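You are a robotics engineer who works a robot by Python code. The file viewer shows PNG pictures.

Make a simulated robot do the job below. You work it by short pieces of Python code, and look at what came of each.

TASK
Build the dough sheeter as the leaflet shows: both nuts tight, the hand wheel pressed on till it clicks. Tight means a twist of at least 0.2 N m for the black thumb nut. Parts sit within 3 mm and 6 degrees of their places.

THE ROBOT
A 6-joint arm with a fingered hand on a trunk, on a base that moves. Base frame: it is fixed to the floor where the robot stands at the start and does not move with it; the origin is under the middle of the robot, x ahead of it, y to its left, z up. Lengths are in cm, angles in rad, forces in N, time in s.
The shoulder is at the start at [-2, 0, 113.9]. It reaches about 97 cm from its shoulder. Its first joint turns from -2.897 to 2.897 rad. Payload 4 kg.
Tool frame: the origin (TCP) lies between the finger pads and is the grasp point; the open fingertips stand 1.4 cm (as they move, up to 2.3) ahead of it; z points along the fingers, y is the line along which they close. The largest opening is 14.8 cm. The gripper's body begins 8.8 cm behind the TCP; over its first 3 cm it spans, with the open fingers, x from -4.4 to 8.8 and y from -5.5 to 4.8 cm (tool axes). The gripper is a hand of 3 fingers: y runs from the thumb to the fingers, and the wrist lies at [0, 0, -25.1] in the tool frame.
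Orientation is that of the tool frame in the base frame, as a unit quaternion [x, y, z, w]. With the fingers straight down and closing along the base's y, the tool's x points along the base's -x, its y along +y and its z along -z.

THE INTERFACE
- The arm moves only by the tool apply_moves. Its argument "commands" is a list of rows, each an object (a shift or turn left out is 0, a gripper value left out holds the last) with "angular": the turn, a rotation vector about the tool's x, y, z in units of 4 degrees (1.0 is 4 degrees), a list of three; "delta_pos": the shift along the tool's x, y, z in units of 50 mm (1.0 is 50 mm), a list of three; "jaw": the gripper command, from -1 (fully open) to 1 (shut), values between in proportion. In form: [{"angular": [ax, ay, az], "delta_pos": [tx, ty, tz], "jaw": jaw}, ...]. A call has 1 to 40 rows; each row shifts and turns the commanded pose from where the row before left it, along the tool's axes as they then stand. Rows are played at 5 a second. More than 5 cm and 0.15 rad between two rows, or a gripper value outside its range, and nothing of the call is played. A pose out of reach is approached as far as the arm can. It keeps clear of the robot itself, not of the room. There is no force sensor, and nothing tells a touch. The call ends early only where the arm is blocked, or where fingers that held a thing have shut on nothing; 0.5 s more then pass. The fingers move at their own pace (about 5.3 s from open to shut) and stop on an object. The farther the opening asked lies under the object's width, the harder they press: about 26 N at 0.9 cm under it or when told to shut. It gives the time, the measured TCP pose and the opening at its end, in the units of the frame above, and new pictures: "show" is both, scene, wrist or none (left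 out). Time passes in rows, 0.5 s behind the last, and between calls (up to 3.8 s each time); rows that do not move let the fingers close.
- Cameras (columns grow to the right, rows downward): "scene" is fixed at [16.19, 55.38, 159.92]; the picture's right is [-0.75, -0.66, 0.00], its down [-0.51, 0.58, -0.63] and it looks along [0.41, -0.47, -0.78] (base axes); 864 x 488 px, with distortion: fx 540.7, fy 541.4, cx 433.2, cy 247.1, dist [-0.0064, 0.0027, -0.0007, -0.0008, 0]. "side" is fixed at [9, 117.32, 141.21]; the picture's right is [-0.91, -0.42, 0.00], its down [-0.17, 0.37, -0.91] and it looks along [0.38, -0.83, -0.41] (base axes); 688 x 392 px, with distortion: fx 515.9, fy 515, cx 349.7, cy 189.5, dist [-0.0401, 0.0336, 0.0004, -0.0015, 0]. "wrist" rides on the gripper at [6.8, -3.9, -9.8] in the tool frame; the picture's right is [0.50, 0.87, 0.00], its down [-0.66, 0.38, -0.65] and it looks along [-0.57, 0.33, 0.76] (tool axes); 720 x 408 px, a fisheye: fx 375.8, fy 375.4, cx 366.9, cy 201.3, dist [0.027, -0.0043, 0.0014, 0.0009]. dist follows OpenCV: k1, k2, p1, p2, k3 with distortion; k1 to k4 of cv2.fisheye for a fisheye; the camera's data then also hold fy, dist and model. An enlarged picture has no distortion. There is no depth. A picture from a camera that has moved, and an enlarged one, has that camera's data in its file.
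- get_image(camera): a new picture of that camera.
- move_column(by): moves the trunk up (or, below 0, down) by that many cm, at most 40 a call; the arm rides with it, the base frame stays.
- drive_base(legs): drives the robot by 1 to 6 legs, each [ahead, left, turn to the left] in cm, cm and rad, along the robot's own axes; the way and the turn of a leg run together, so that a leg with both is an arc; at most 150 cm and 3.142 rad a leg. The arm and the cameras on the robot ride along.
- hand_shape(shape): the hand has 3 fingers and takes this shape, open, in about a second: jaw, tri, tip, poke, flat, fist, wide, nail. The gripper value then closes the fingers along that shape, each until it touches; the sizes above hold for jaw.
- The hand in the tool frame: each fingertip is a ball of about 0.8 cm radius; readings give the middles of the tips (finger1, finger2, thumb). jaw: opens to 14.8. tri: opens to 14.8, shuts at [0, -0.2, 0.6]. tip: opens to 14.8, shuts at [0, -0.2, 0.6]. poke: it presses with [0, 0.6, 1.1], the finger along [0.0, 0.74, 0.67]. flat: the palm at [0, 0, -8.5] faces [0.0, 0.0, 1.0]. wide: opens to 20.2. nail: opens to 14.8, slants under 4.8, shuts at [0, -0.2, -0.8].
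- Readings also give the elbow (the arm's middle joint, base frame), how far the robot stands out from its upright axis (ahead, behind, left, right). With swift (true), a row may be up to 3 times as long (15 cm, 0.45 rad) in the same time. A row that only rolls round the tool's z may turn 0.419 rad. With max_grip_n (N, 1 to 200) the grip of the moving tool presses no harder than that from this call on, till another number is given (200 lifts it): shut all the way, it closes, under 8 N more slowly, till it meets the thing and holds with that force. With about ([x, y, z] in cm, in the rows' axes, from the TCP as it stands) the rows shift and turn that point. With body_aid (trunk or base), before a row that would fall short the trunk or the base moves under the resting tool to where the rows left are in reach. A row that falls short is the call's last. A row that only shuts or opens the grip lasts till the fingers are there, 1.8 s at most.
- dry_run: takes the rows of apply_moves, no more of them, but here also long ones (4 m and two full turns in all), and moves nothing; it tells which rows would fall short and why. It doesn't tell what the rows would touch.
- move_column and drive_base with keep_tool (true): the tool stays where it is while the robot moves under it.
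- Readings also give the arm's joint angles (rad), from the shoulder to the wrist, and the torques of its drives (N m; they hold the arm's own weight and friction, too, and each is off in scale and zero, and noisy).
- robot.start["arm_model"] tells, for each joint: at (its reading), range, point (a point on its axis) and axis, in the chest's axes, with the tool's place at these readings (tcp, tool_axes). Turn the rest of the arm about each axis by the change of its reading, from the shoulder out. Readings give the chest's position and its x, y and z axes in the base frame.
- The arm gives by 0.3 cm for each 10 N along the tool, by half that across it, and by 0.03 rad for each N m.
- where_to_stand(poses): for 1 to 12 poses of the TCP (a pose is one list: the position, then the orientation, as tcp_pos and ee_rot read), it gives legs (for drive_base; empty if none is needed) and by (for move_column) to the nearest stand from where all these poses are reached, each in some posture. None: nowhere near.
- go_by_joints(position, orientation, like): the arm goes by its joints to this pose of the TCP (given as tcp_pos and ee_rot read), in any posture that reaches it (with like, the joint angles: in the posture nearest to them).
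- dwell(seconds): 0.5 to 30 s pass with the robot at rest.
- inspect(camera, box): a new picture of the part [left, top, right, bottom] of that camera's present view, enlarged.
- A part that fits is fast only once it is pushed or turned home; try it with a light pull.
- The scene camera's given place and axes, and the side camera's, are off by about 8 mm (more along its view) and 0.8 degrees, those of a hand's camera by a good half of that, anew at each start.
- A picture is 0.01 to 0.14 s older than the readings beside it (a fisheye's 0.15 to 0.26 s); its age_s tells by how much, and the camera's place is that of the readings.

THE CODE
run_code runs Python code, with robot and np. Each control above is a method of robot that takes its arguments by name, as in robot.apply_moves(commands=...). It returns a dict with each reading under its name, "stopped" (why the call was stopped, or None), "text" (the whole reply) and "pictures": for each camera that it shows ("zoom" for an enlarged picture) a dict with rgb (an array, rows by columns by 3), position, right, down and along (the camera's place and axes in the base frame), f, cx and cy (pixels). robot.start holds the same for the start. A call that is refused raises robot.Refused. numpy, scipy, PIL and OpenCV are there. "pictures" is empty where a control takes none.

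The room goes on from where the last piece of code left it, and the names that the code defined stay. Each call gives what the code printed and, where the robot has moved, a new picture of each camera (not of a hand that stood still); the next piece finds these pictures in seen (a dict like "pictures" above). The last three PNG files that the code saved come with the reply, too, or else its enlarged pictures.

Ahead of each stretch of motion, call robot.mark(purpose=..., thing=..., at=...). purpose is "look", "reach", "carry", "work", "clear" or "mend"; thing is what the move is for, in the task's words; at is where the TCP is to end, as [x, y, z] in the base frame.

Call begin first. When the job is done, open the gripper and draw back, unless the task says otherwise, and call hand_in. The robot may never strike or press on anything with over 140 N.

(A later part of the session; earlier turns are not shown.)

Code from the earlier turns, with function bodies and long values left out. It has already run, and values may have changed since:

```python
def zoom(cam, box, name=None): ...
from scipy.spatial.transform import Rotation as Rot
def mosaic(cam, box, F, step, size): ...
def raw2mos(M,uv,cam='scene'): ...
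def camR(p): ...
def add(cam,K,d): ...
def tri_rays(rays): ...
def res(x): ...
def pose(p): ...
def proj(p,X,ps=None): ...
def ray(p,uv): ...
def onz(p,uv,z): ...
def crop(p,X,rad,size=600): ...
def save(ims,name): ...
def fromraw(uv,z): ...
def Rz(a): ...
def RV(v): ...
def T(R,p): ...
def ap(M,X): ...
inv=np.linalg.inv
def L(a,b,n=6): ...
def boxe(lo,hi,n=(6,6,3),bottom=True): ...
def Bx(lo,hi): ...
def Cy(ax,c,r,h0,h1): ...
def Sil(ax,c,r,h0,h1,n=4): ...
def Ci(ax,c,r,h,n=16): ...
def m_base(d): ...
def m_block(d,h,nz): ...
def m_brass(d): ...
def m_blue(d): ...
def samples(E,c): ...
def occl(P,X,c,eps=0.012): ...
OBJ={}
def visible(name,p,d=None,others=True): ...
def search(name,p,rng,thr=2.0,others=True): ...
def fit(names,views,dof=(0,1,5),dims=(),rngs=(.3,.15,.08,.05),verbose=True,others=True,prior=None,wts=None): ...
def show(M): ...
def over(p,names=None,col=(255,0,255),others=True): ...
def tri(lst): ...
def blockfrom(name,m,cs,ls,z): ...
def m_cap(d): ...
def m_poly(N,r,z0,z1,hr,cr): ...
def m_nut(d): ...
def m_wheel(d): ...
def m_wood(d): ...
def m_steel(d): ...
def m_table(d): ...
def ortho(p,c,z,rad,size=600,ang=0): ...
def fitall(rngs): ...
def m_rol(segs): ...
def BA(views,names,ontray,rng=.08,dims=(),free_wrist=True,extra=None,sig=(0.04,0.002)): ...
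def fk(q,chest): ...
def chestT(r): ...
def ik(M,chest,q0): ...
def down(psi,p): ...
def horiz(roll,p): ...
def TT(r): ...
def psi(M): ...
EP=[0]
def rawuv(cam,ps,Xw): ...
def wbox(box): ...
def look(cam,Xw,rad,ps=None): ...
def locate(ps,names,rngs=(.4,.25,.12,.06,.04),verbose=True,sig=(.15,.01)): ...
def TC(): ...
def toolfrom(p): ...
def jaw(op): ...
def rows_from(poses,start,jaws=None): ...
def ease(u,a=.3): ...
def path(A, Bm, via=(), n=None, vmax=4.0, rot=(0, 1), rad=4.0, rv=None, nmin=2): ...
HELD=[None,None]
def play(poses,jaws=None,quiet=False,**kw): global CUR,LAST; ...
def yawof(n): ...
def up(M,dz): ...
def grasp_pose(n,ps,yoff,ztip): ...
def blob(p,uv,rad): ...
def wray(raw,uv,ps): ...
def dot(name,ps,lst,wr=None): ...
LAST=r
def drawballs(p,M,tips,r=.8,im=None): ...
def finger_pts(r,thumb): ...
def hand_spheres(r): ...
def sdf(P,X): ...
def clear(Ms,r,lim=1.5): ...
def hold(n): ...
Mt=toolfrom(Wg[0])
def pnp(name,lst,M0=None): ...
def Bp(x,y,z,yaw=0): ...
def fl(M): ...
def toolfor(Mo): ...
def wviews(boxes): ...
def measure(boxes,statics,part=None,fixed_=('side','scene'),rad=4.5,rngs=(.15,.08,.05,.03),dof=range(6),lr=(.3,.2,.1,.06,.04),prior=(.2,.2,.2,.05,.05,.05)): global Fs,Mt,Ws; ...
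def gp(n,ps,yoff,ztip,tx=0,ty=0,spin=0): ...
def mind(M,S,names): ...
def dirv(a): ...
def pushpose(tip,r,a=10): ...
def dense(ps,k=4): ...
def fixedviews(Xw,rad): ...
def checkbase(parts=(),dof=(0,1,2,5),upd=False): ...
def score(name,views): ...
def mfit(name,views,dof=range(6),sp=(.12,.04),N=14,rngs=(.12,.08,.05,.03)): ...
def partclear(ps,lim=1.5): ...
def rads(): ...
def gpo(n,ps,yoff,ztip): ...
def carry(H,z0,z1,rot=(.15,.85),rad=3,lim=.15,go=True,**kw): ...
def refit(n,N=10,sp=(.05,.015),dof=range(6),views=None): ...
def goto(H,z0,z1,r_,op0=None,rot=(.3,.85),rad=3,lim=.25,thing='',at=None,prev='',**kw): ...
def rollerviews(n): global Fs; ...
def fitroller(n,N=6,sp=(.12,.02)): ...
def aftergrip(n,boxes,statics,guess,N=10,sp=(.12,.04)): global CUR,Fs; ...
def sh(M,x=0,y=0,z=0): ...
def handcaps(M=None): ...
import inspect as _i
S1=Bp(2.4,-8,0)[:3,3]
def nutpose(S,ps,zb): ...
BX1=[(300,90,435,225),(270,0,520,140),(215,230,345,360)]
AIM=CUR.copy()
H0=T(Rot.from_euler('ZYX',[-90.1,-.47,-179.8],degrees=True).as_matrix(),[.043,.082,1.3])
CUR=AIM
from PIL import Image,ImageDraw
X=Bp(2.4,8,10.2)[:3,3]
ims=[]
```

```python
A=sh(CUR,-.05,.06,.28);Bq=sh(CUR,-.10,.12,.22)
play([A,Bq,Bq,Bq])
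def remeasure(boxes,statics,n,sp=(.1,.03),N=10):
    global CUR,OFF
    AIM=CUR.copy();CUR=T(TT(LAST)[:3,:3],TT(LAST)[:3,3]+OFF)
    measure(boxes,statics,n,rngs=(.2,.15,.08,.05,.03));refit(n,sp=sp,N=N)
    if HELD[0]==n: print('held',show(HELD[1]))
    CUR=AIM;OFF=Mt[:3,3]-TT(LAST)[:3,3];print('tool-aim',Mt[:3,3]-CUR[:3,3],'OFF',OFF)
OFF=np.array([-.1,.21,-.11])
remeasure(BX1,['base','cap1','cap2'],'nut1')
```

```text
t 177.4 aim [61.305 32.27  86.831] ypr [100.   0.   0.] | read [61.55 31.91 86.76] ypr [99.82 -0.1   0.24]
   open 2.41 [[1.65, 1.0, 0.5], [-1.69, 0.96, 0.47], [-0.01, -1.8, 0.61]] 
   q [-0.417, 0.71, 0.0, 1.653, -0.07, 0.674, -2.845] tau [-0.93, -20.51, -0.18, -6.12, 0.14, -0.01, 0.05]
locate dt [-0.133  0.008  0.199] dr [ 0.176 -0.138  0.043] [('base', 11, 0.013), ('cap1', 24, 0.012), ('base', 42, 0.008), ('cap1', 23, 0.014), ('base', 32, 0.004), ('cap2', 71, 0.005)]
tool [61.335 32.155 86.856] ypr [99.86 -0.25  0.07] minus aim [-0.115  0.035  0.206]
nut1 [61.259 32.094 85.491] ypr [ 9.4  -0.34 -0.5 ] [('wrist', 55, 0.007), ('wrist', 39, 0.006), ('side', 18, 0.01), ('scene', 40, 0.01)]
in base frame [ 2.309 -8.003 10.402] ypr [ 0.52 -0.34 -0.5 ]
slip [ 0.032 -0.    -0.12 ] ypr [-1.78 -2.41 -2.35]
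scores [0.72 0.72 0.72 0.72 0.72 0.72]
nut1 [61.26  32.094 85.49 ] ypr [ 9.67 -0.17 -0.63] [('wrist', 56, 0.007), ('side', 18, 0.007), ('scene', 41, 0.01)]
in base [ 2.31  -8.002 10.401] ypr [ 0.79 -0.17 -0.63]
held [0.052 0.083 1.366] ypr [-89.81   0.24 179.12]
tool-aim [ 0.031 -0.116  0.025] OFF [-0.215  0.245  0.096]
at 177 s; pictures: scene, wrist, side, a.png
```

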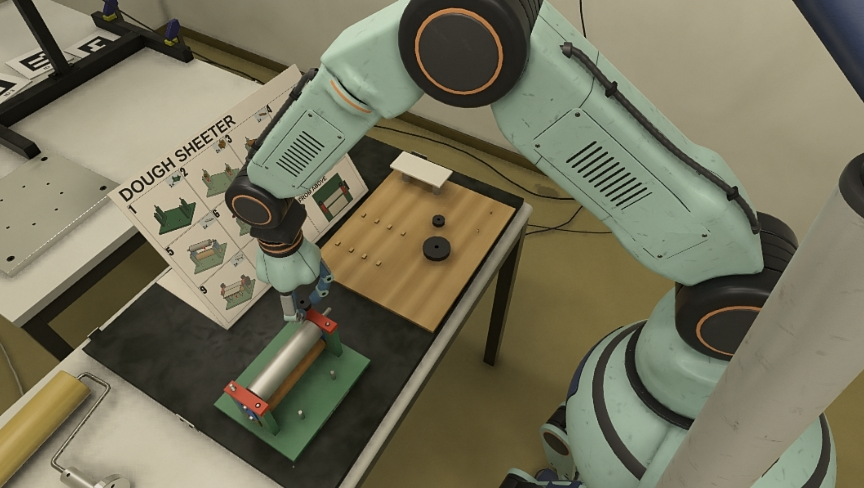

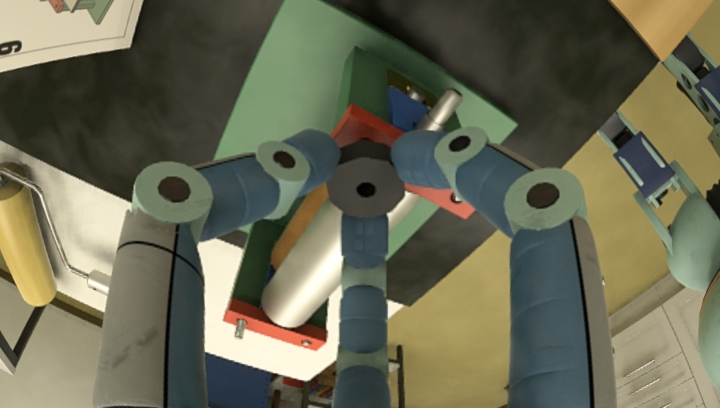

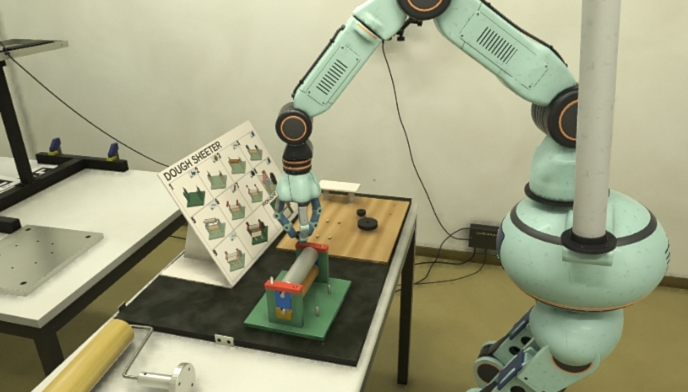

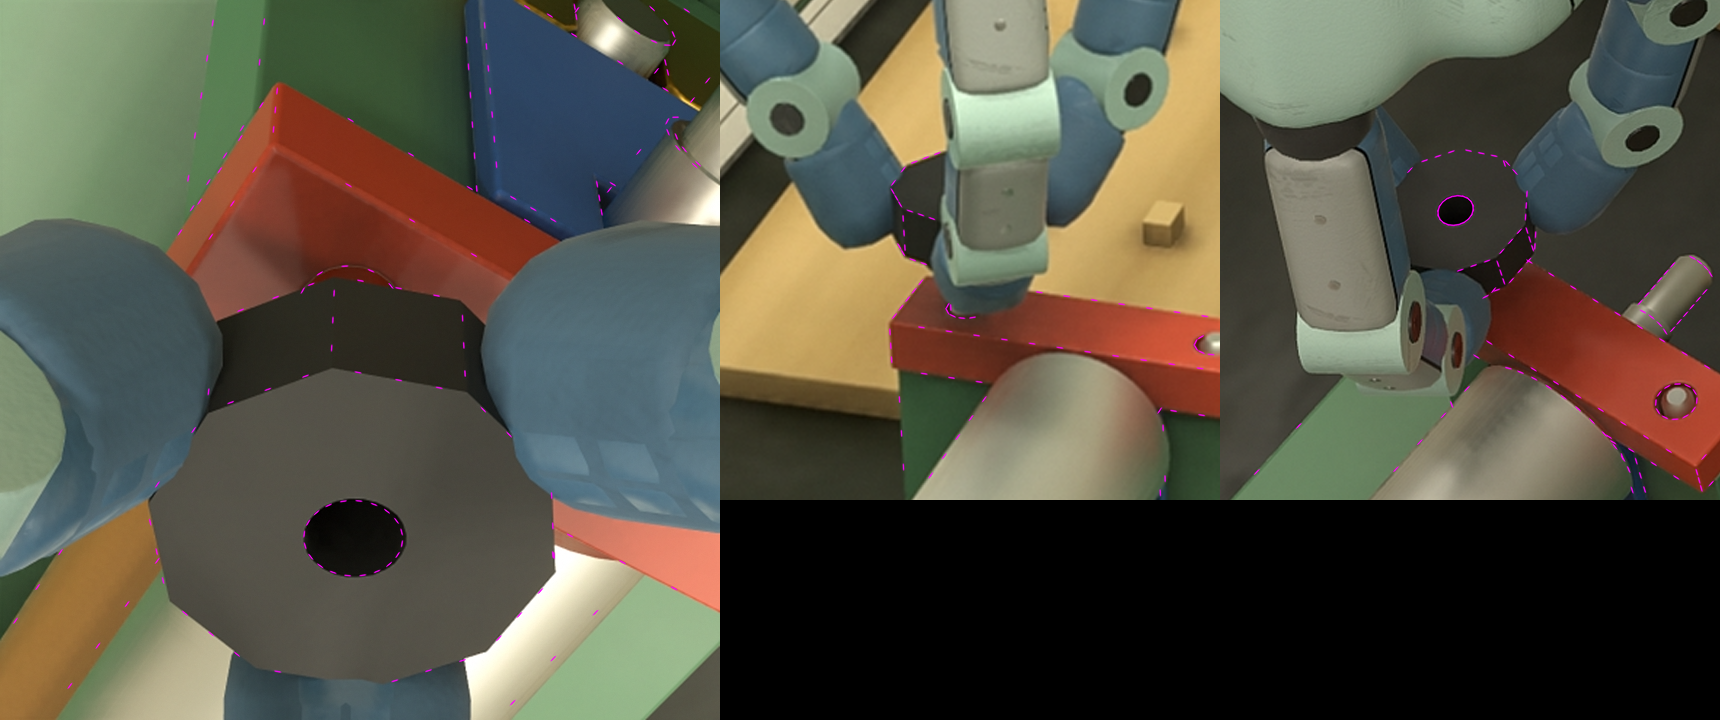

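```python
A=sh(CUR,.04,0,-.45)
play(path(CUR,A,n=3)+[A,A])
remeasure(BX1,['base','cap1','cap2'],'nut1')
```

```text
t 178.5 aim [61.344 32.276 86.381] ypr [100.   0.   0.] | read [61.39 31.99 86.36] ypr [99.82 -0.1   0.24]
   open 2.43 [[1.65, 1.0, 0.5], [-1.69, 0.96, 0.47], [-0.01, -1.8, 0.61]] 
   q [-0.417, 0.721, 0.0, 1.651, -0.07, 0.667, -2.845] tau [-0.33, -21.27, -0.18, -6.19, 0.08, -0.07, -0.03]
locate dt [ 0.19  -0.06  -0.055] dr [ 0.207 -0.13   0.036] [('base', 12, 0.016), ('cap1', 20, 0.006), ('base', 42, 0.009), ('cap1', 17, 0.017), ('base', 33, 0.004), ('cap2', 69, 0.004)]
tool [61.383 32.207 86.413] ypr [99.85 -0.28  0.07] minus aim [ 0.208 -0.028 -0.044]
nut1 [61.297 32.147 85.061] ypr [10.23  0.12  0.76] [('wrist', 57, 0.006), ('wrist', 41, 0.005), ('side', 19, 0.01), ('scene', 40, 0.006)]
in base frame [ 2.354 -7.956  9.972] ypr [1.36 0.12 0.76]
slip [-0.011  0.001  0.014] ypr [0.57 0.28 1.36]
scores [0.74 0.74 0.74 0.73 0.73 0.73]
nut1 [61.294 32.143 85.064] ypr [10.44  0.19  0.74] [('wrist', 57, 0.006), ('side', 19, 0.008), ('scene', 41, 0.006)]
in base [ 2.351 -7.959  9.974] ypr [1.56 0.19 0.74]
held [0.054 0.097 1.349] ypr [ -90.58   -0.12 -179.54]
tool-aim [ 0.039 -0.07   0.031] OFF [-0.007  0.217  0.053]
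at 179 s; pictures: scene, wrist, side, a.png
```

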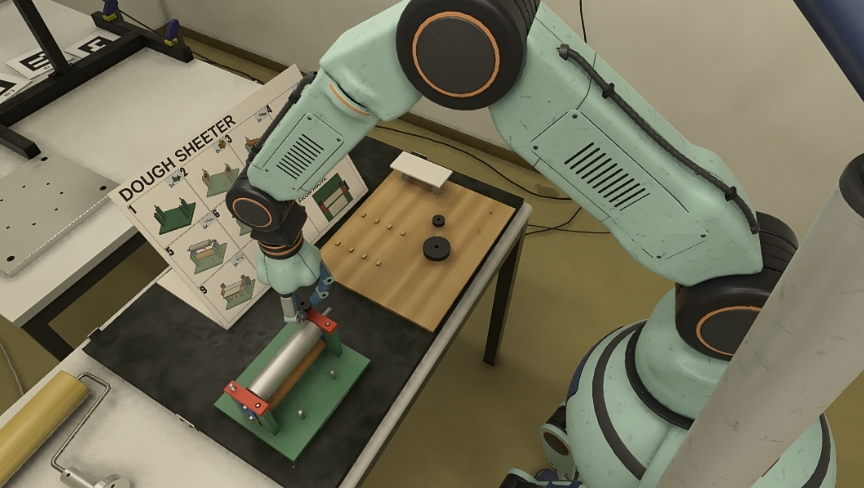

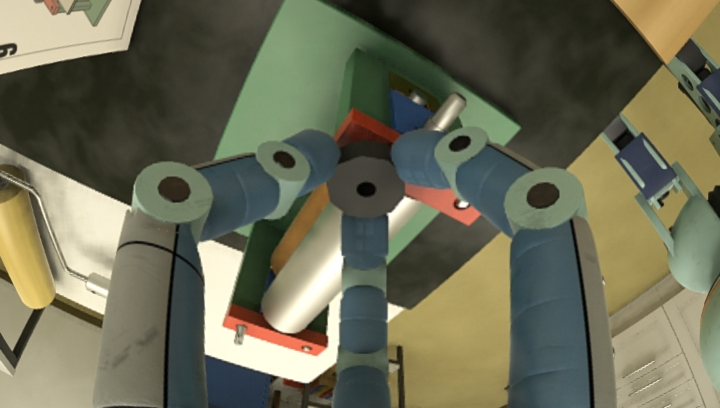

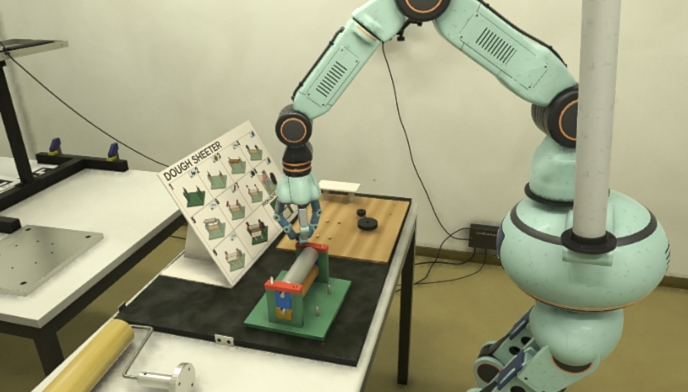

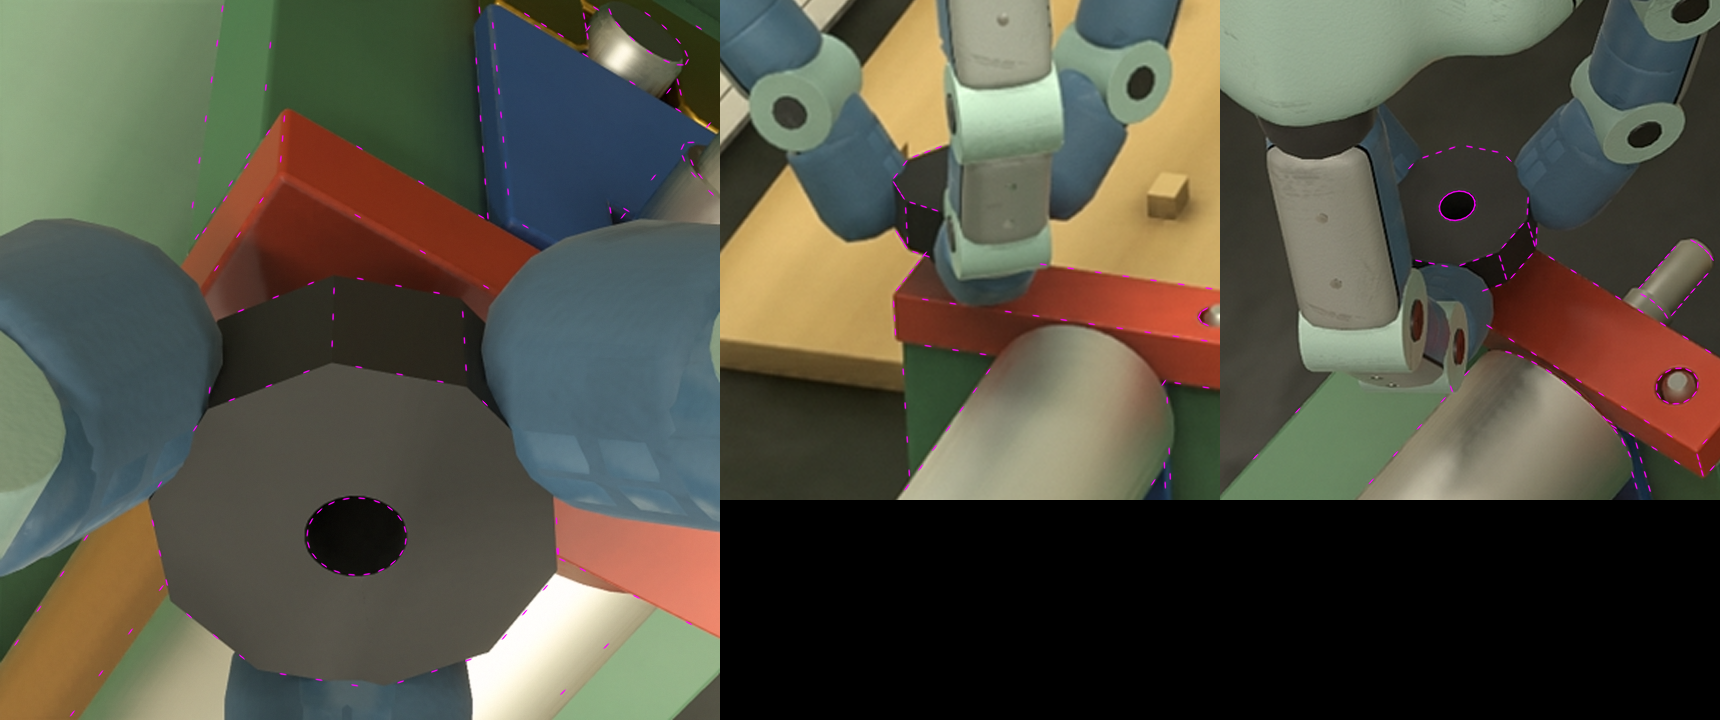

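```python
A=sh(CUR,.02,-.02,-.35)
play(path(CUR,A,n=2)+[A,A])
remeasure(BX1,['base','cap1','cap2'],'nut1')
```

```text
t 179.4 aim [61.367 32.26  86.031] ypr [100.   0.   0.] | read [61.56 31.99 86.18] ypr [99.82 -0.1   0.24]
   open 2.43 [[1.65, 1.0, 0.5], [-1.69, 0.96, 0.47], [-0.01, -1.8, 0.61]] 
   q [-0.417, 0.728, 0.0, 1.649, -0.072, 0.661, -2.843] tau [-0.71, -20.51, -0.13, -6.46, 0.05, -0.08, 0.05]
locate dt [-0.175 -0.063 -0.179] dr [ 0.225 -0.166  0.018] [('base', 13, 0.015), ('cap1', 18, 0.005), ('base', 40, 0.007), ('cap1', 15, 0.015), ('base', 34, 0.004), ('cap2', 71, 0.004)]
tool [61.405 32.18  86.064] ypr [99.83 -0.29  0.03] minus aim [-0.149 -0.027 -0.169]
nut1 [61.339 32.102 84.721] ypr [10.09  0.08 -0.1 ] [('wrist', 60, 0.007), ('wrist', 41, 0.006), ('side', 18, 0.005), ('scene', 42, 0.012)]
in base frame [ 2.389 -8.007  9.632] ypr [ 1.22  0.08 -0.1 ]
slip [ 0.02  -0.019  0.007] ypr [-0.33 -0.07 -0.85]
scores [0.75 0.75 0.75 0.74 0.74 0.74]
nut1 [61.337 32.097 84.725] ypr [10.11  0.43 -0.33] [('wrist', 61, 0.007), ('side', 17, 0.004), ('scene', 41, 0.009)]
in base [ 2.386 -8.011  9.636] ypr [ 1.24  0.43 -0.33]
held [0.077 0.08  1.339] ypr [-90.27  -0.4  179.38]
tool-aim [ 0.038 -0.08   0.033] OFF [-0.155  0.19  -0.116]
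at 179 s; pictures: scene, wrist, side, a.png
```

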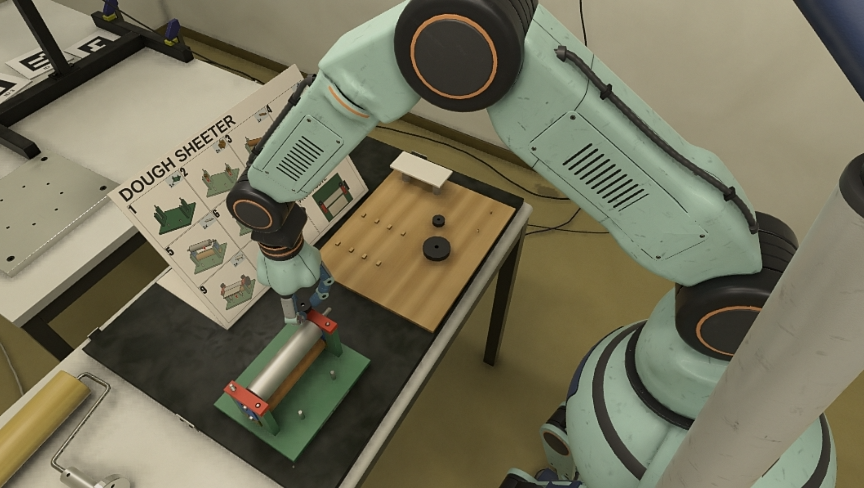

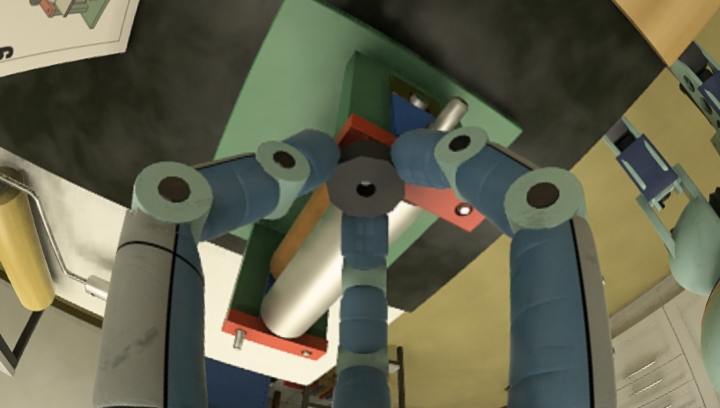

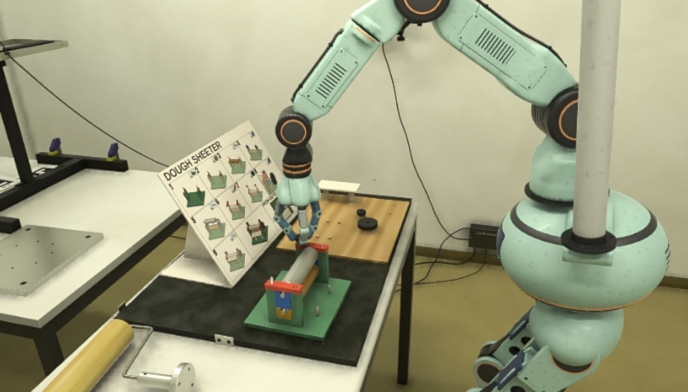

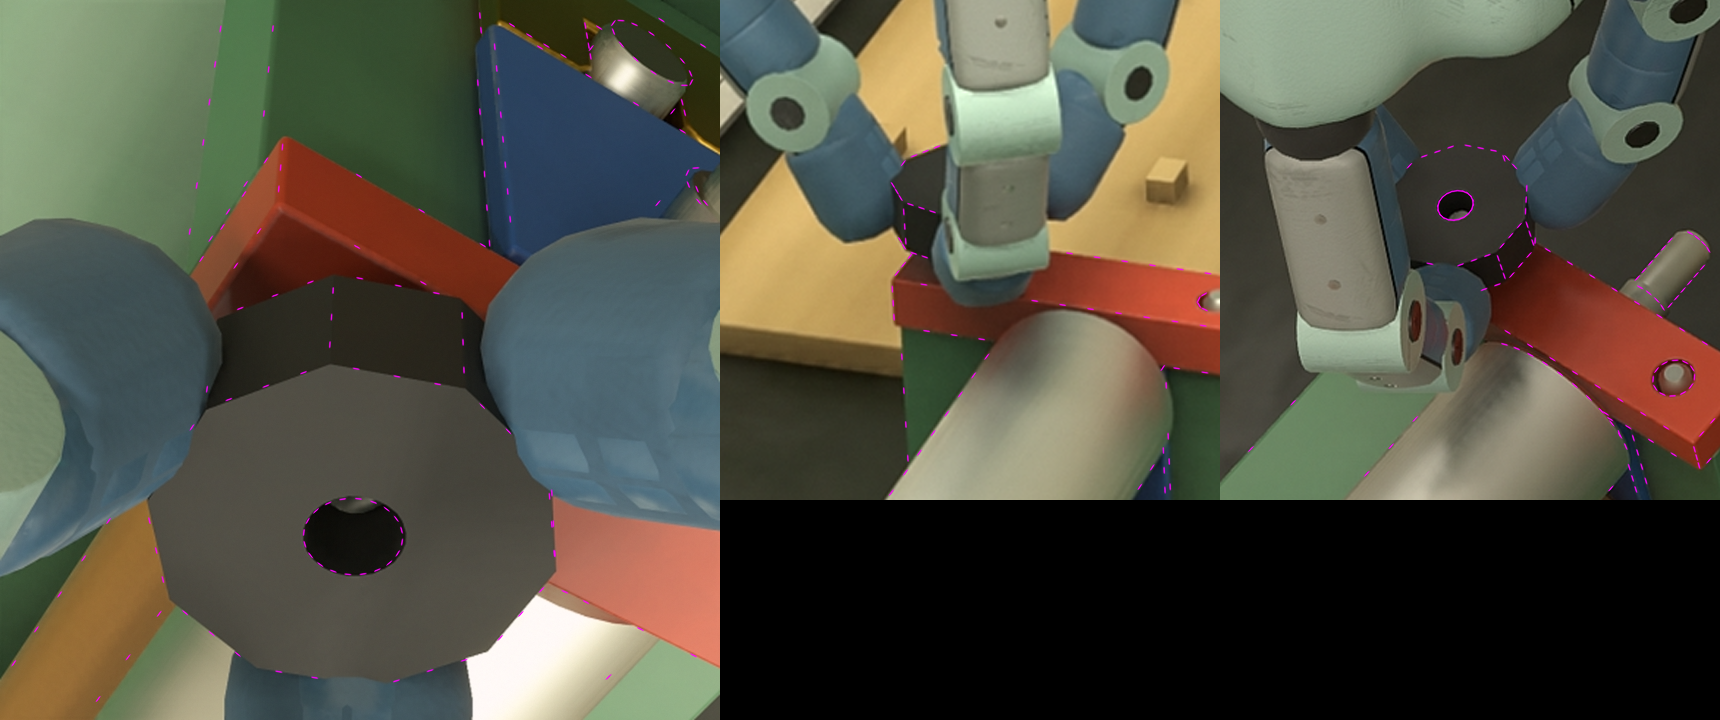

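```python
def roll(deg,about=(0,0,0),step=.4,pre=(),post=2,jaw_=None,**kw):
    # clockwise from above = positive about the tool's z
    global CUR,LAST
    n=int(np.ceil(abs(np.radians(deg))/step))+1;w=np.ones(n);w[0]=w[-1]=.5;w=w/w.sum()*deg
    rows=list(pre)+[dict(angular=[0,0,float(a/4)]) for a in w]+[dict(angular=[0,0,0])]*post
    if jaw_ is not None: rows=[dict(r,jaw=jaw_) if 'jaw' not in r else r for r in rows]
    if any(about): kw['about']=[float(a) for a in about]
    r=robot.apply_moves(commands=rows,**kw);LAST=r;EP[0]+=1
    CUR=CUR@T(np.eye(3),about)@T(Rz(np.radians(deg)),[0,0,0])@T(np.eye(3),-np.array(about,float))
    if HELD[0]: OBJ[HELD[0]][1]=CUR@HELD[1]
    if r['stopped']: print('STOPPED',r['stopped'],r['text'])
    print('t',r['clock'],'aim',psi(CUR),'| read',psi(TT(r)));print('   open',r['opening'],r['fingertips'],'\n   q',r['joint angles'],'tau',r['joint torques'])
    return r
print(clear([up(CUR,-.3)@T(Rz(np.radians(a)),[0,0,0]) for a in range(0,330,10)],rads(),3))
robot.mark(purpose='work',thing='black thumb nut',at=fl(up(CUR,-.3)))
A=up(CUR,-.27);play(path(CUR,A,n=2))
r=roll(160,about=(.07,.08,0))
```

```text
{'base': (0.53, 'th'), 'blue2': (1.01, 'th'), 'cap1': (-0.08, 'th'), 'nut1': (-0.46, 'th'), 'steel': (0.1, 'f2')}
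t 180.2 aim [61.367 32.26  85.761] ypr [100.   0.   0.] | read [61.42 32.05 85.98] ypr [99.82 -0.18  0.15]
   open 2.5 [[1.63, 0.85, 0.45], [-1.53, 0.85, 0.47], [-0.01, -1.8, 0.61]] 
   q [-0.417, 0.73, 0.0, 1.649, -0.072, 0.658, -2.841] tau [-2.01, -18.6, 0.16, -5.01, 0.32, -0.18, 0.06]
t 182.4 aim [61.266 32.076 85.761] ypr [-60.   0.   0.] | read [61.53 31.89 85.97] ypr [-60.    -0.26   0.02]
   open 2.49 [[1.62, 1.04, 0.47], [-1.58, 1.06, 0.46], [-0.01, -1.8, 0.61]] 
   q [-0.419, 0.726, 0.0, 1.658, -0.086, 0.651, -0.04] tau [-0.44, -18.43, -0.02, -5.25, 0.03, -0.22, 0.11]
at 182 s; pictures: scene, wrist, side
```

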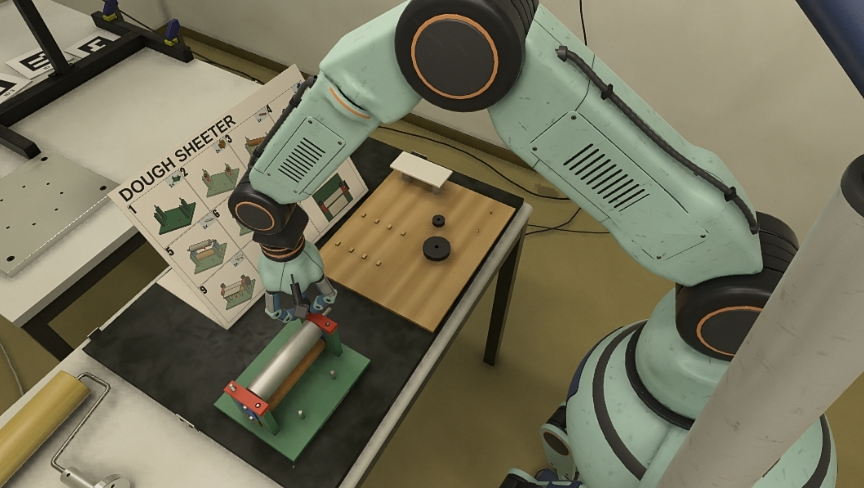

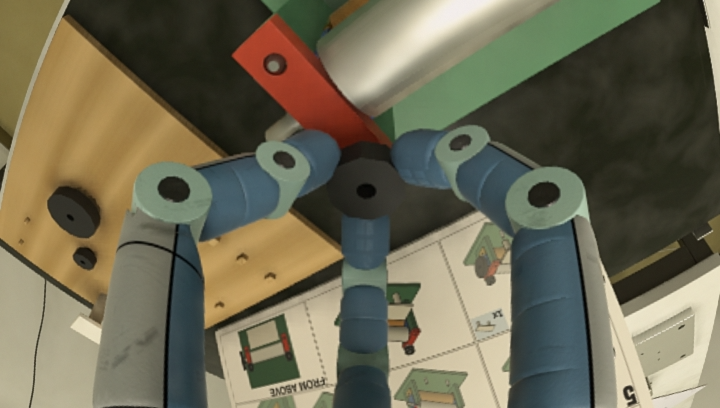

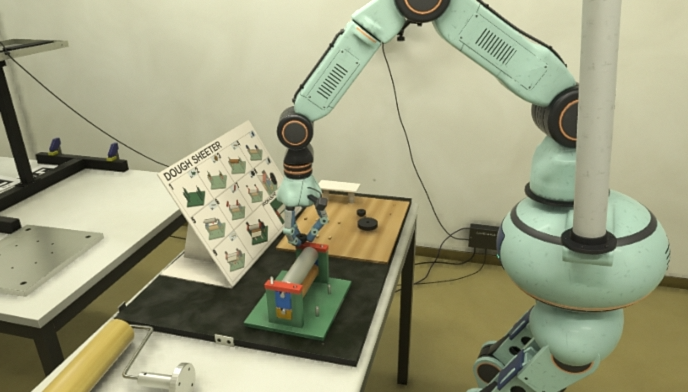

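```python
def remeasure(boxes,statics,n,sp=(.1,.03),N=10,dz=0):
    global CUR
    AIM=CUR.copy();CUR=up(AIM,dz)
    measure(boxes,statics,n,rngs=(.2,.15,.08,.05,.03));refit(n,sp=sp,N=N)
    if HELD[0]==n: print('held',show(HELD[1]))
    CUR=AIM;print('tool-aim',Mt[:3,3]-CUR[:3,3],'tips in base',ap(inv(OBJ['base'][1])@Mt,LAST['fingertips']).round(2).tolist())
BX2=[(300,100,435,235),(220,0,400,130),(400,0,600,130)]
remeasure(BX2,['base','cap1','steel'],'nut1',dz=.1)
```

```text
locate dt [ 0.025 -0.123  0.066] dr [-0.042  0.045  0.463] [('base', 4, 0.002), ('cap1', 5, 0.007), ('steel', 5, 0.002), ('base', 30, 0.015), ('cap1', 49, 0.006), ('steel', 23, 0.006), ('base', 9, 0.002), ('steel', 16, 0.002)]
tool [61.316 32.    85.925] ypr [-59.54  -0.01  -0.06] minus aim [ 0.05  -0.076  0.064]
nut1 [61.363 32.104 84.653] ypr [-147.94   -0.05   -0.25] [('wrist', 60, 0.006), ('wrist', 10, 0.002), ('side', 59, 0.006)]
in base frame [ 2.413 -8.009  9.564] ypr [-156.81   -0.05   -0.25]
slip [-0.014  0.01   0.066] ypr [ 1.32 -0.4   0.35]
scores [0.8 0.8 0.8 0.8 0.8 0.8]
nut1 [61.362 32.103 84.657] ypr [-148.18   -0.03   -0.15] [('wrist', 62, 0.007), ('side', 60, 0.004)]
in base [ 2.412 -8.009  9.568] ypr [-157.05   -0.03   -0.15]
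held [0.066 0.092 1.268] ypr [-91.36  -0.03 179.83]
tool-aim [ 0.05  -0.076  0.164] tips in base [[2.72, -6.21, 10.36], [3.92, -9.18, 10.38], [0.68, -8.78, 10.23]]
at 182 s; pictures: a.png
```

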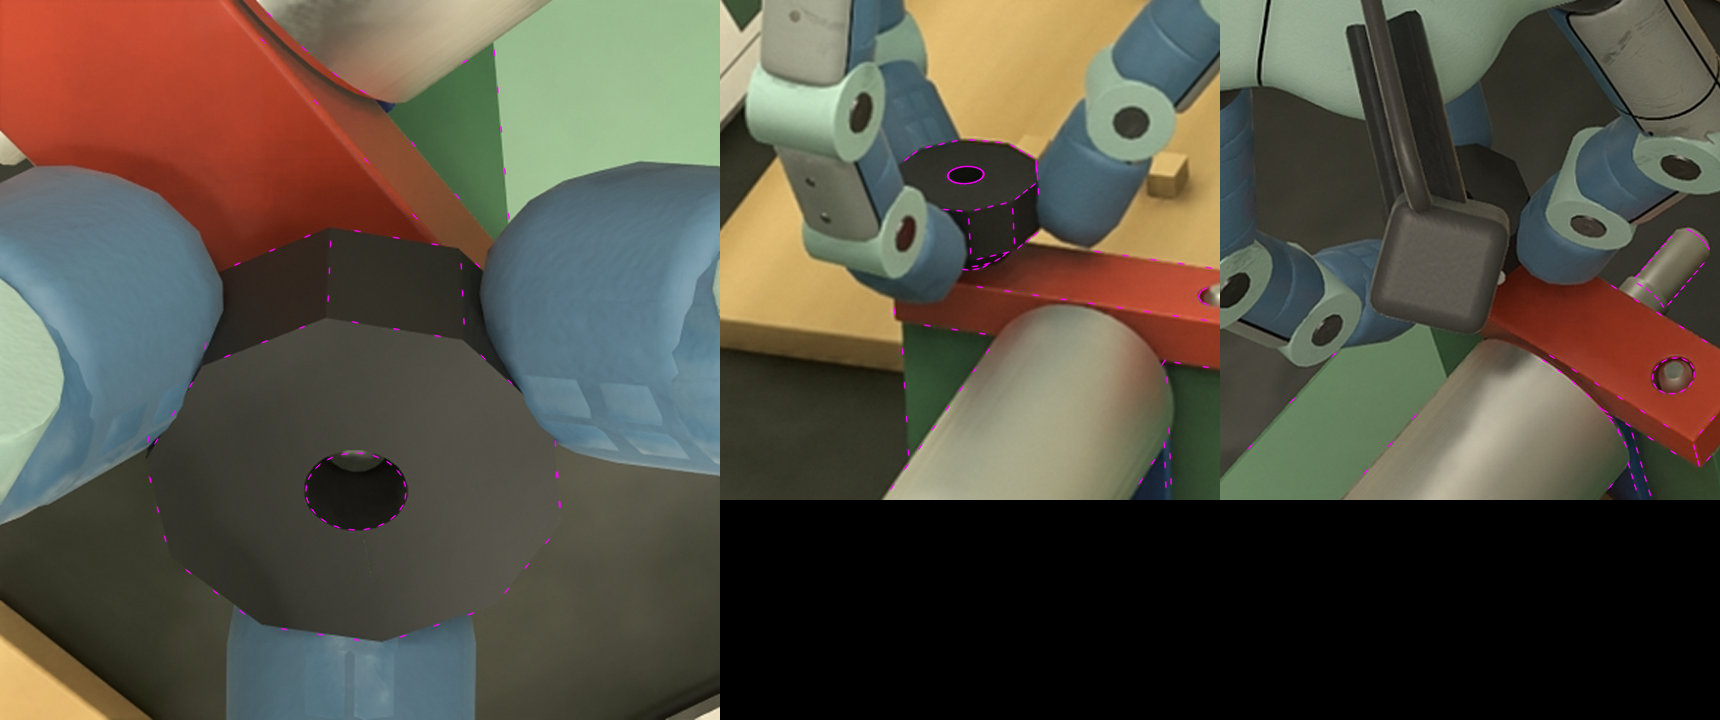

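```python
r=roll(162,about=(.07,.08,0))
BX3=[(300,90,435,225),(250,0,500,140),(230,230,380,380)]
remeasure(BX3,['base','cap1','cap2'],'nut1',dz=.1)
```

```text
t 184.8 aim [61.302 32.283 85.761] ypr [138.   0.   0.] | read [61.51 32.08 85.98] ypr [138.16   0.32  -0.12]
   open 2.42 [[1.62, 1.04, 0.47], [-1.58, 1.06, 0.46], [-0.01, -1.8, 0.61]] 
   q [-0.421, 0.728, 0.0, 1.656, -0.084, 0.648, 2.784] tau [-0.89, -18.55, 0.0, -5.13, 0.1, -0.14, 0.08]
locate dt [ 0.136 -0.05  -0.095] dr [0.239 0.324 0.281] [('base', 17, 0.007), ('cap1', 25, 0.008), ('base', 39, 0.009), ('cap1', 19, 0.006)]
tool [61.374 32.236 85.817] ypr [138.28  -0.4    0.04] minus aim [ 0.072 -0.047 -0.044]
nut1 [61.377 32.098 84.595] ypr [49.43  0.29  0.27] [('wrist', 62, 0.008), ('wrist', 41, 0.01), ('side', 69, 0.017), ('scene', 35, 0.005)]
in base frame [ 2.426 -8.017  9.506] ypr [40.55  0.29  0.27]
slip [-0.009 -0.037  0.047] ypr [-0.21  0.23  0.04]
scores [0.68 0.68 0.68 0.68 0.68 0.67]
nut1 [61.378 32.095 84.6  ] ypr [49.72  0.09  0.19] [('wrist', 62, 0.01), ('side', 69, 0.01), ('scene', 34, 0.005)]
in base [ 2.426 -8.02   9.511] ypr [40.84  0.09  0.19]
held [0.105 0.103 1.217] ypr [-91.44  -0.06 179.79]
tool-aim [ 0.072 -0.047  0.056] tips in base [[2.67, -9.79, 10.25], [0.62, -7.33, 10.28], [3.83, -6.73, 10.12]]
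at 185 s; pictures: scene, wrist, side, a.png
```

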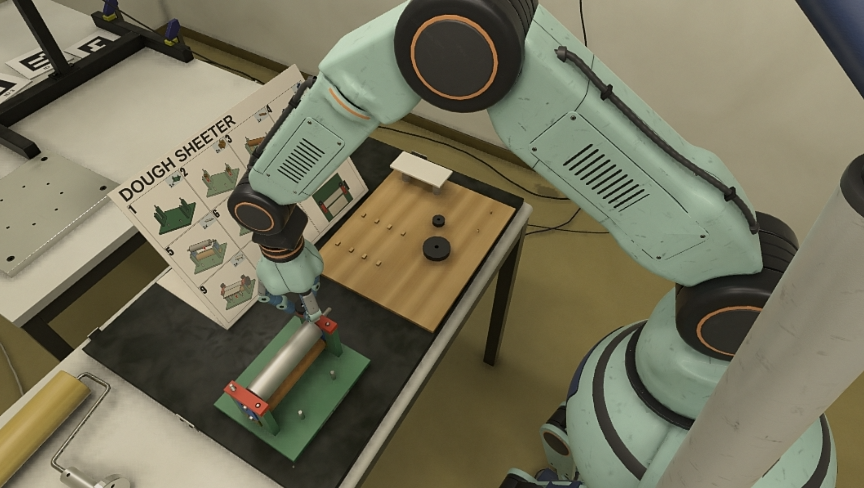

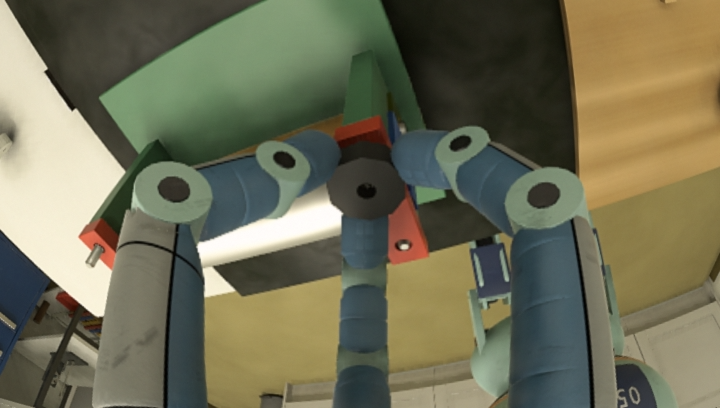

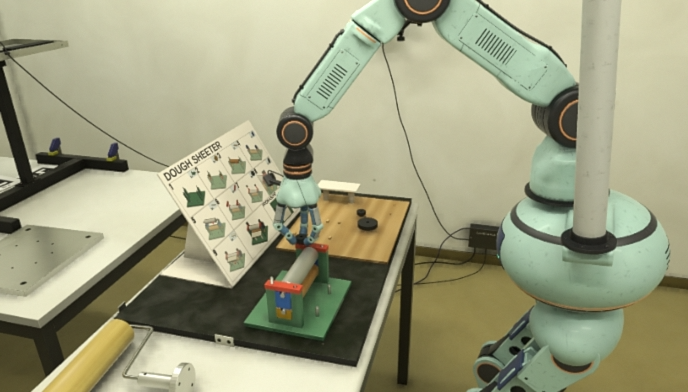

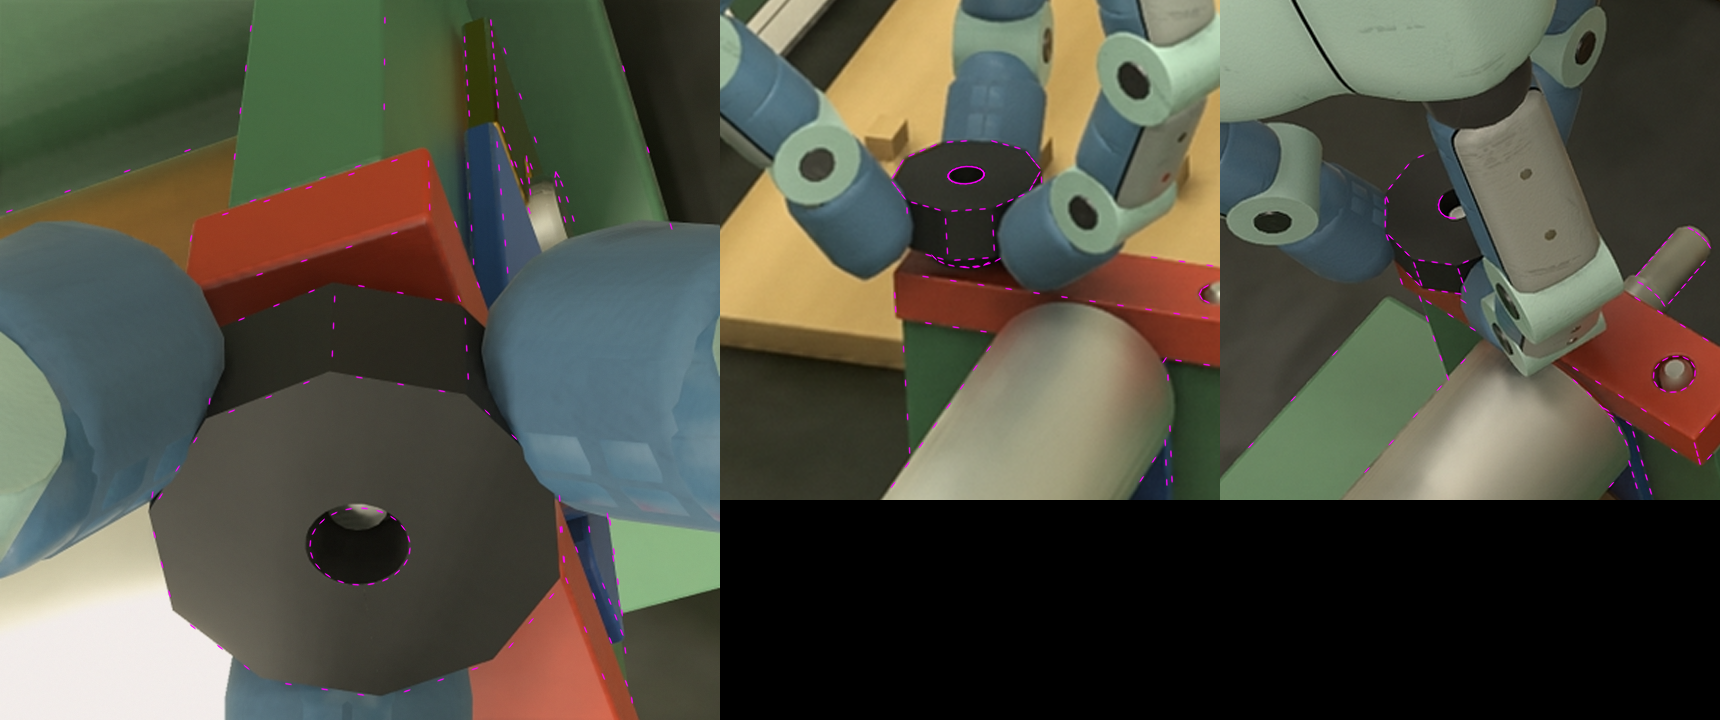

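```python
ERR=np.array([.055,-.068,.03])
def restroke(S,back,grip,ztip=10.27,op=3.7):
    global CUR
    HELD[0]=None
    A=T(CUR[:3,:3],S+[0,0,ztip+.6]-ERR)
    pre=[dict(jaw=jaw(op))]
    if np.linalg.norm(A[:3,3]-CUR[:3,3])>.02: pre+=rows_from([A],CUR,[jaw(op)]);CUR=A
    roll(-back,pre=pre,post=0)
    return play([CUR]*2,1,max_grip_n=grip)
restroke(S1,322,12)
remeasure(BX1,['base','cap1','cap2'],'nut1');HELD[:]=['nut1',inv(Mt)@OBJ['nut1'][1]];print(show(HELD[1]))
```

```text
t 189.5 aim [61.294 32.178 85.929] ypr [100.   0.   0.] | read [61.43 32.02 86.01] ypr [100.07   0.06   0.25]
   open 3.8 [[2.32, 1.46, 0.43], [-2.22, 1.37, 0.6], [-0.02, -2.58, 0.6]] 
   q [-0.419, 0.728, 0.0, 1.651, -0.08, 0.658, -2.838] tau [-0.52, -20.75, 0.36, -6.6, 0.04, -0.09, 0.04]
t 191.0 aim [61.294 32.178 85.929] ypr [100.   0.   0.] | read [61.45 32.05 86.01] ypr [99.82  0.07  0.09]
   open 2.03 [[1.63, 1.02, 0.61], [-1.55, 0.91, 0.63], [-0.02, -1.83, 0.66]] 
   q [-0.419, 0.73, 0.0, 1.651, -0.08, 0.658, -2.833] tau [-0.23, -21.13, 0.26, -5.84, 0.01, 0.24, 0.01]
locate dt [ 0.031 -0.016 -0.008] dr [-0.004 -0.028 -0.198] [('base', 12, 0.014), ('cap1', 15, 0.005), ('base', 39, 0.007), ('cap1', 12, 0.01), ('base', 34, 0.003), ('cap2', 71, 0.005)]
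tool [61.351 32.179 85.918] ypr [99.8   0.01 -0.03] minus aim [ 0.057  0.    -0.011]
nut1 [61.341 32.104 84.633] ypr [49.09  0.03 -0.08] [('wrist', 65, 0.007), ('wrist', 44, 0.005), ('side', 20, 0.008), ('scene', 42, 0.012)]
in base frame [ 2.392 -8.005  9.543] ypr [40.21  0.03 -0.08]
scores [0.75 0.75 0.75 0.75 0.75 0.74]
nut1 [61.336 32.097 84.636] ypr [49.02  0.61  0.02] [('wrist', 66, 0.007), ('side', 20, 0.006), ('scene', 43, 0.008)]
in base [ 2.386 -8.011  9.547] ypr [40.15  0.61  0.02]
tool-aim [ 0.057  0.    -0.011] tips in base [[1.42, -9.58, 10.22], [1.48, -6.4, 10.2], [4.24, -7.88, 10.17]]
[0.078 0.029 1.282] ypr [-129.22   -0.63 -179.95]
at 191 s; pictures: scene, wrist, side, a.png
```

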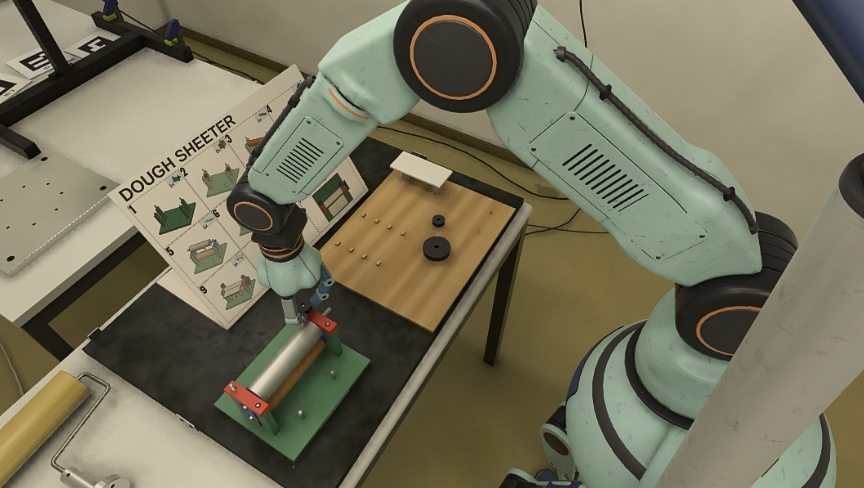

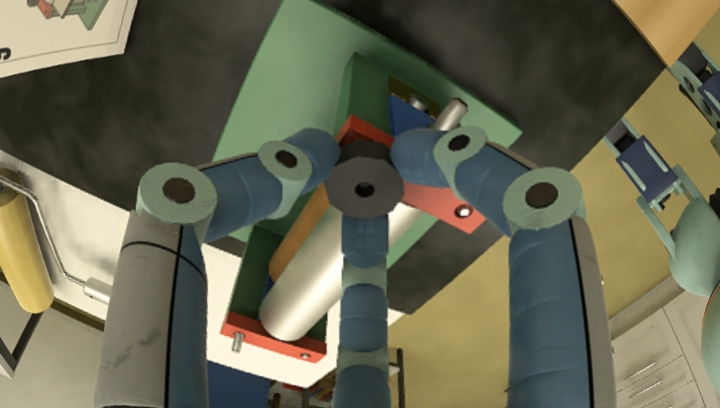

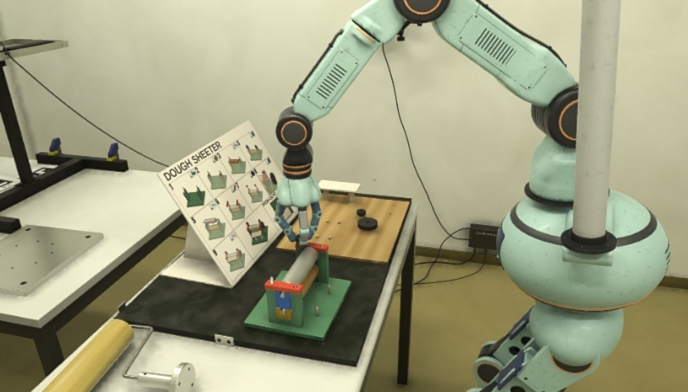

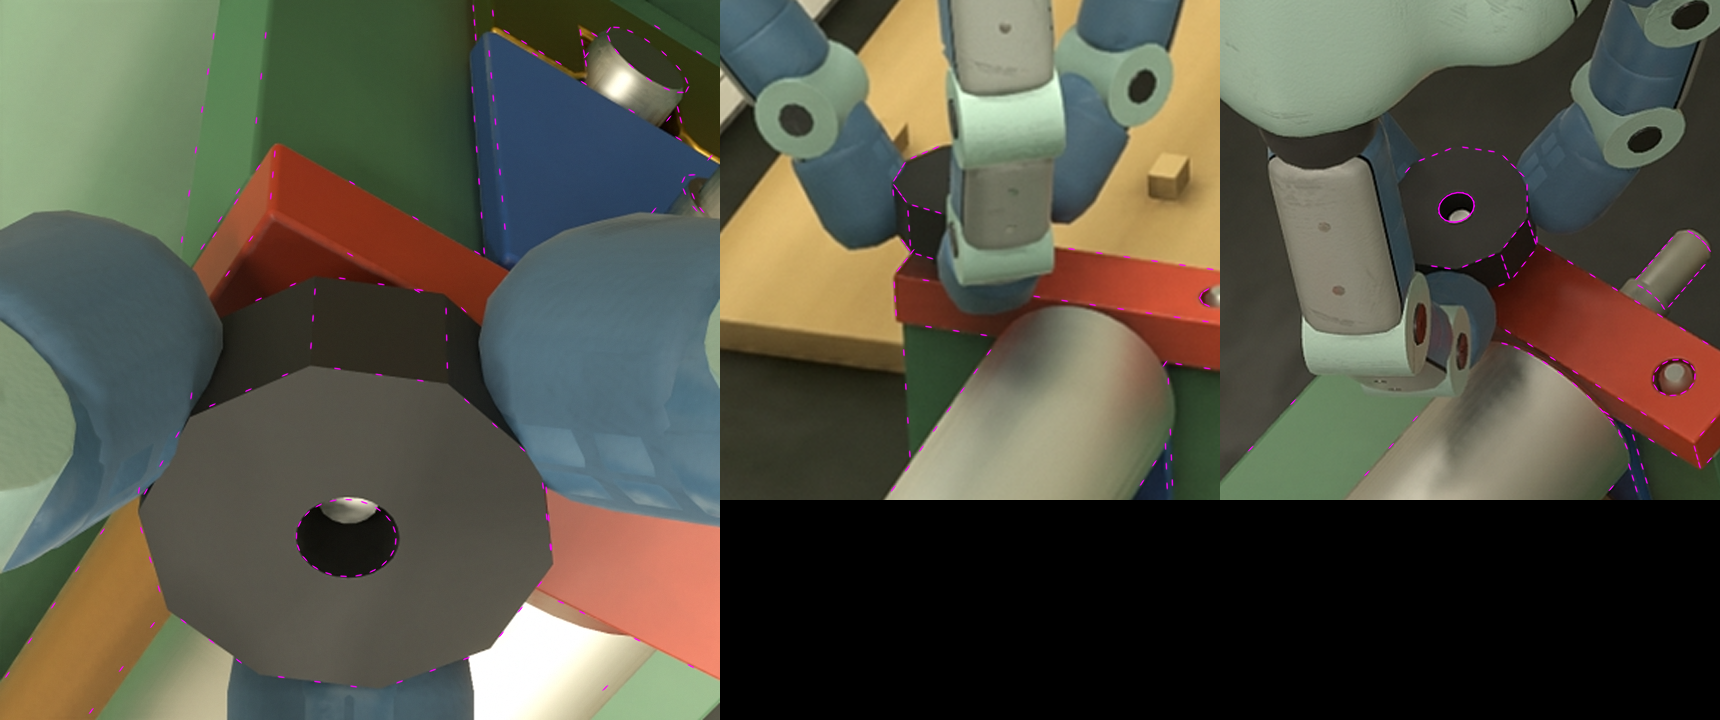

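```python
r=roll(324,about=(.03,.02,0))
remeasure(BX3,['base','cap1','cap2'],'nut1')
```

```text
t 195.1 aim [61.272 32.181 85.929] ypr [136.   0.   0.] | read [61.5  31.94 85.88] ypr [136.06  -0.04  -0.11]
   open 2.06 [[1.63, 0.88, 0.5], [-1.55, 0.91, 0.63], [-0.02, -1.83, 0.66]] 
   q [-0.417, 0.728, 0.0, 1.656, -0.075, 0.651, 2.812] tau [0.72, -23.03, -0.23, -7.77, -0.26, -0.52, 0.02]
locate dt [ 0.345 -0.106 -0.154] dr [0.581 1.082 0.13 ] [('base', 18, 0.009), ('cap1', 26, 0.006), ('base', 39, 0.009), ('cap1', 18, 0.006)]
tool [61.429 32.155 85.942] ypr [136.13  -1.18   0.33] minus aim [ 0.158 -0.026  0.013]
nut1 [61.345 32.106 84.518] ypr [86.79 -0.05  1.48] [('wrist', 54, 0.009), ('wrist', 35, 0.008), ('side', 56, 0.015), ('scene', 25, 0.006)]
in base frame [ 2.396 -8.004  9.429] ypr [77.91 -0.05  1.48]
slip [ 0.005  0.093 -0.142] ypr [ 1.43 -0.16  0.3 ]
scores [0.69 0.69 0.69 0.69 0.69 0.69]
nut1 [61.355 32.103 84.524] ypr [86.59 -0.09  0.41] [('wrist', 53, 0.013), ('side', 55, 0.006), ('scene', 26, 0.003)]
in base [ 2.405 -8.008  9.435] ypr [77.71 -0.09  0.41]
held [0.011 0.081 1.419] ypr [-130.45   -0.42  179.29]
tool-aim [ 0.158 -0.026  0.013] tips in base [[2.76, -9.79, 10.32], [0.81, -7.28, 10.26], [3.92, -6.84, 10.18]]
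at 195 s; pictures: scene, wrist, side, a.png
```

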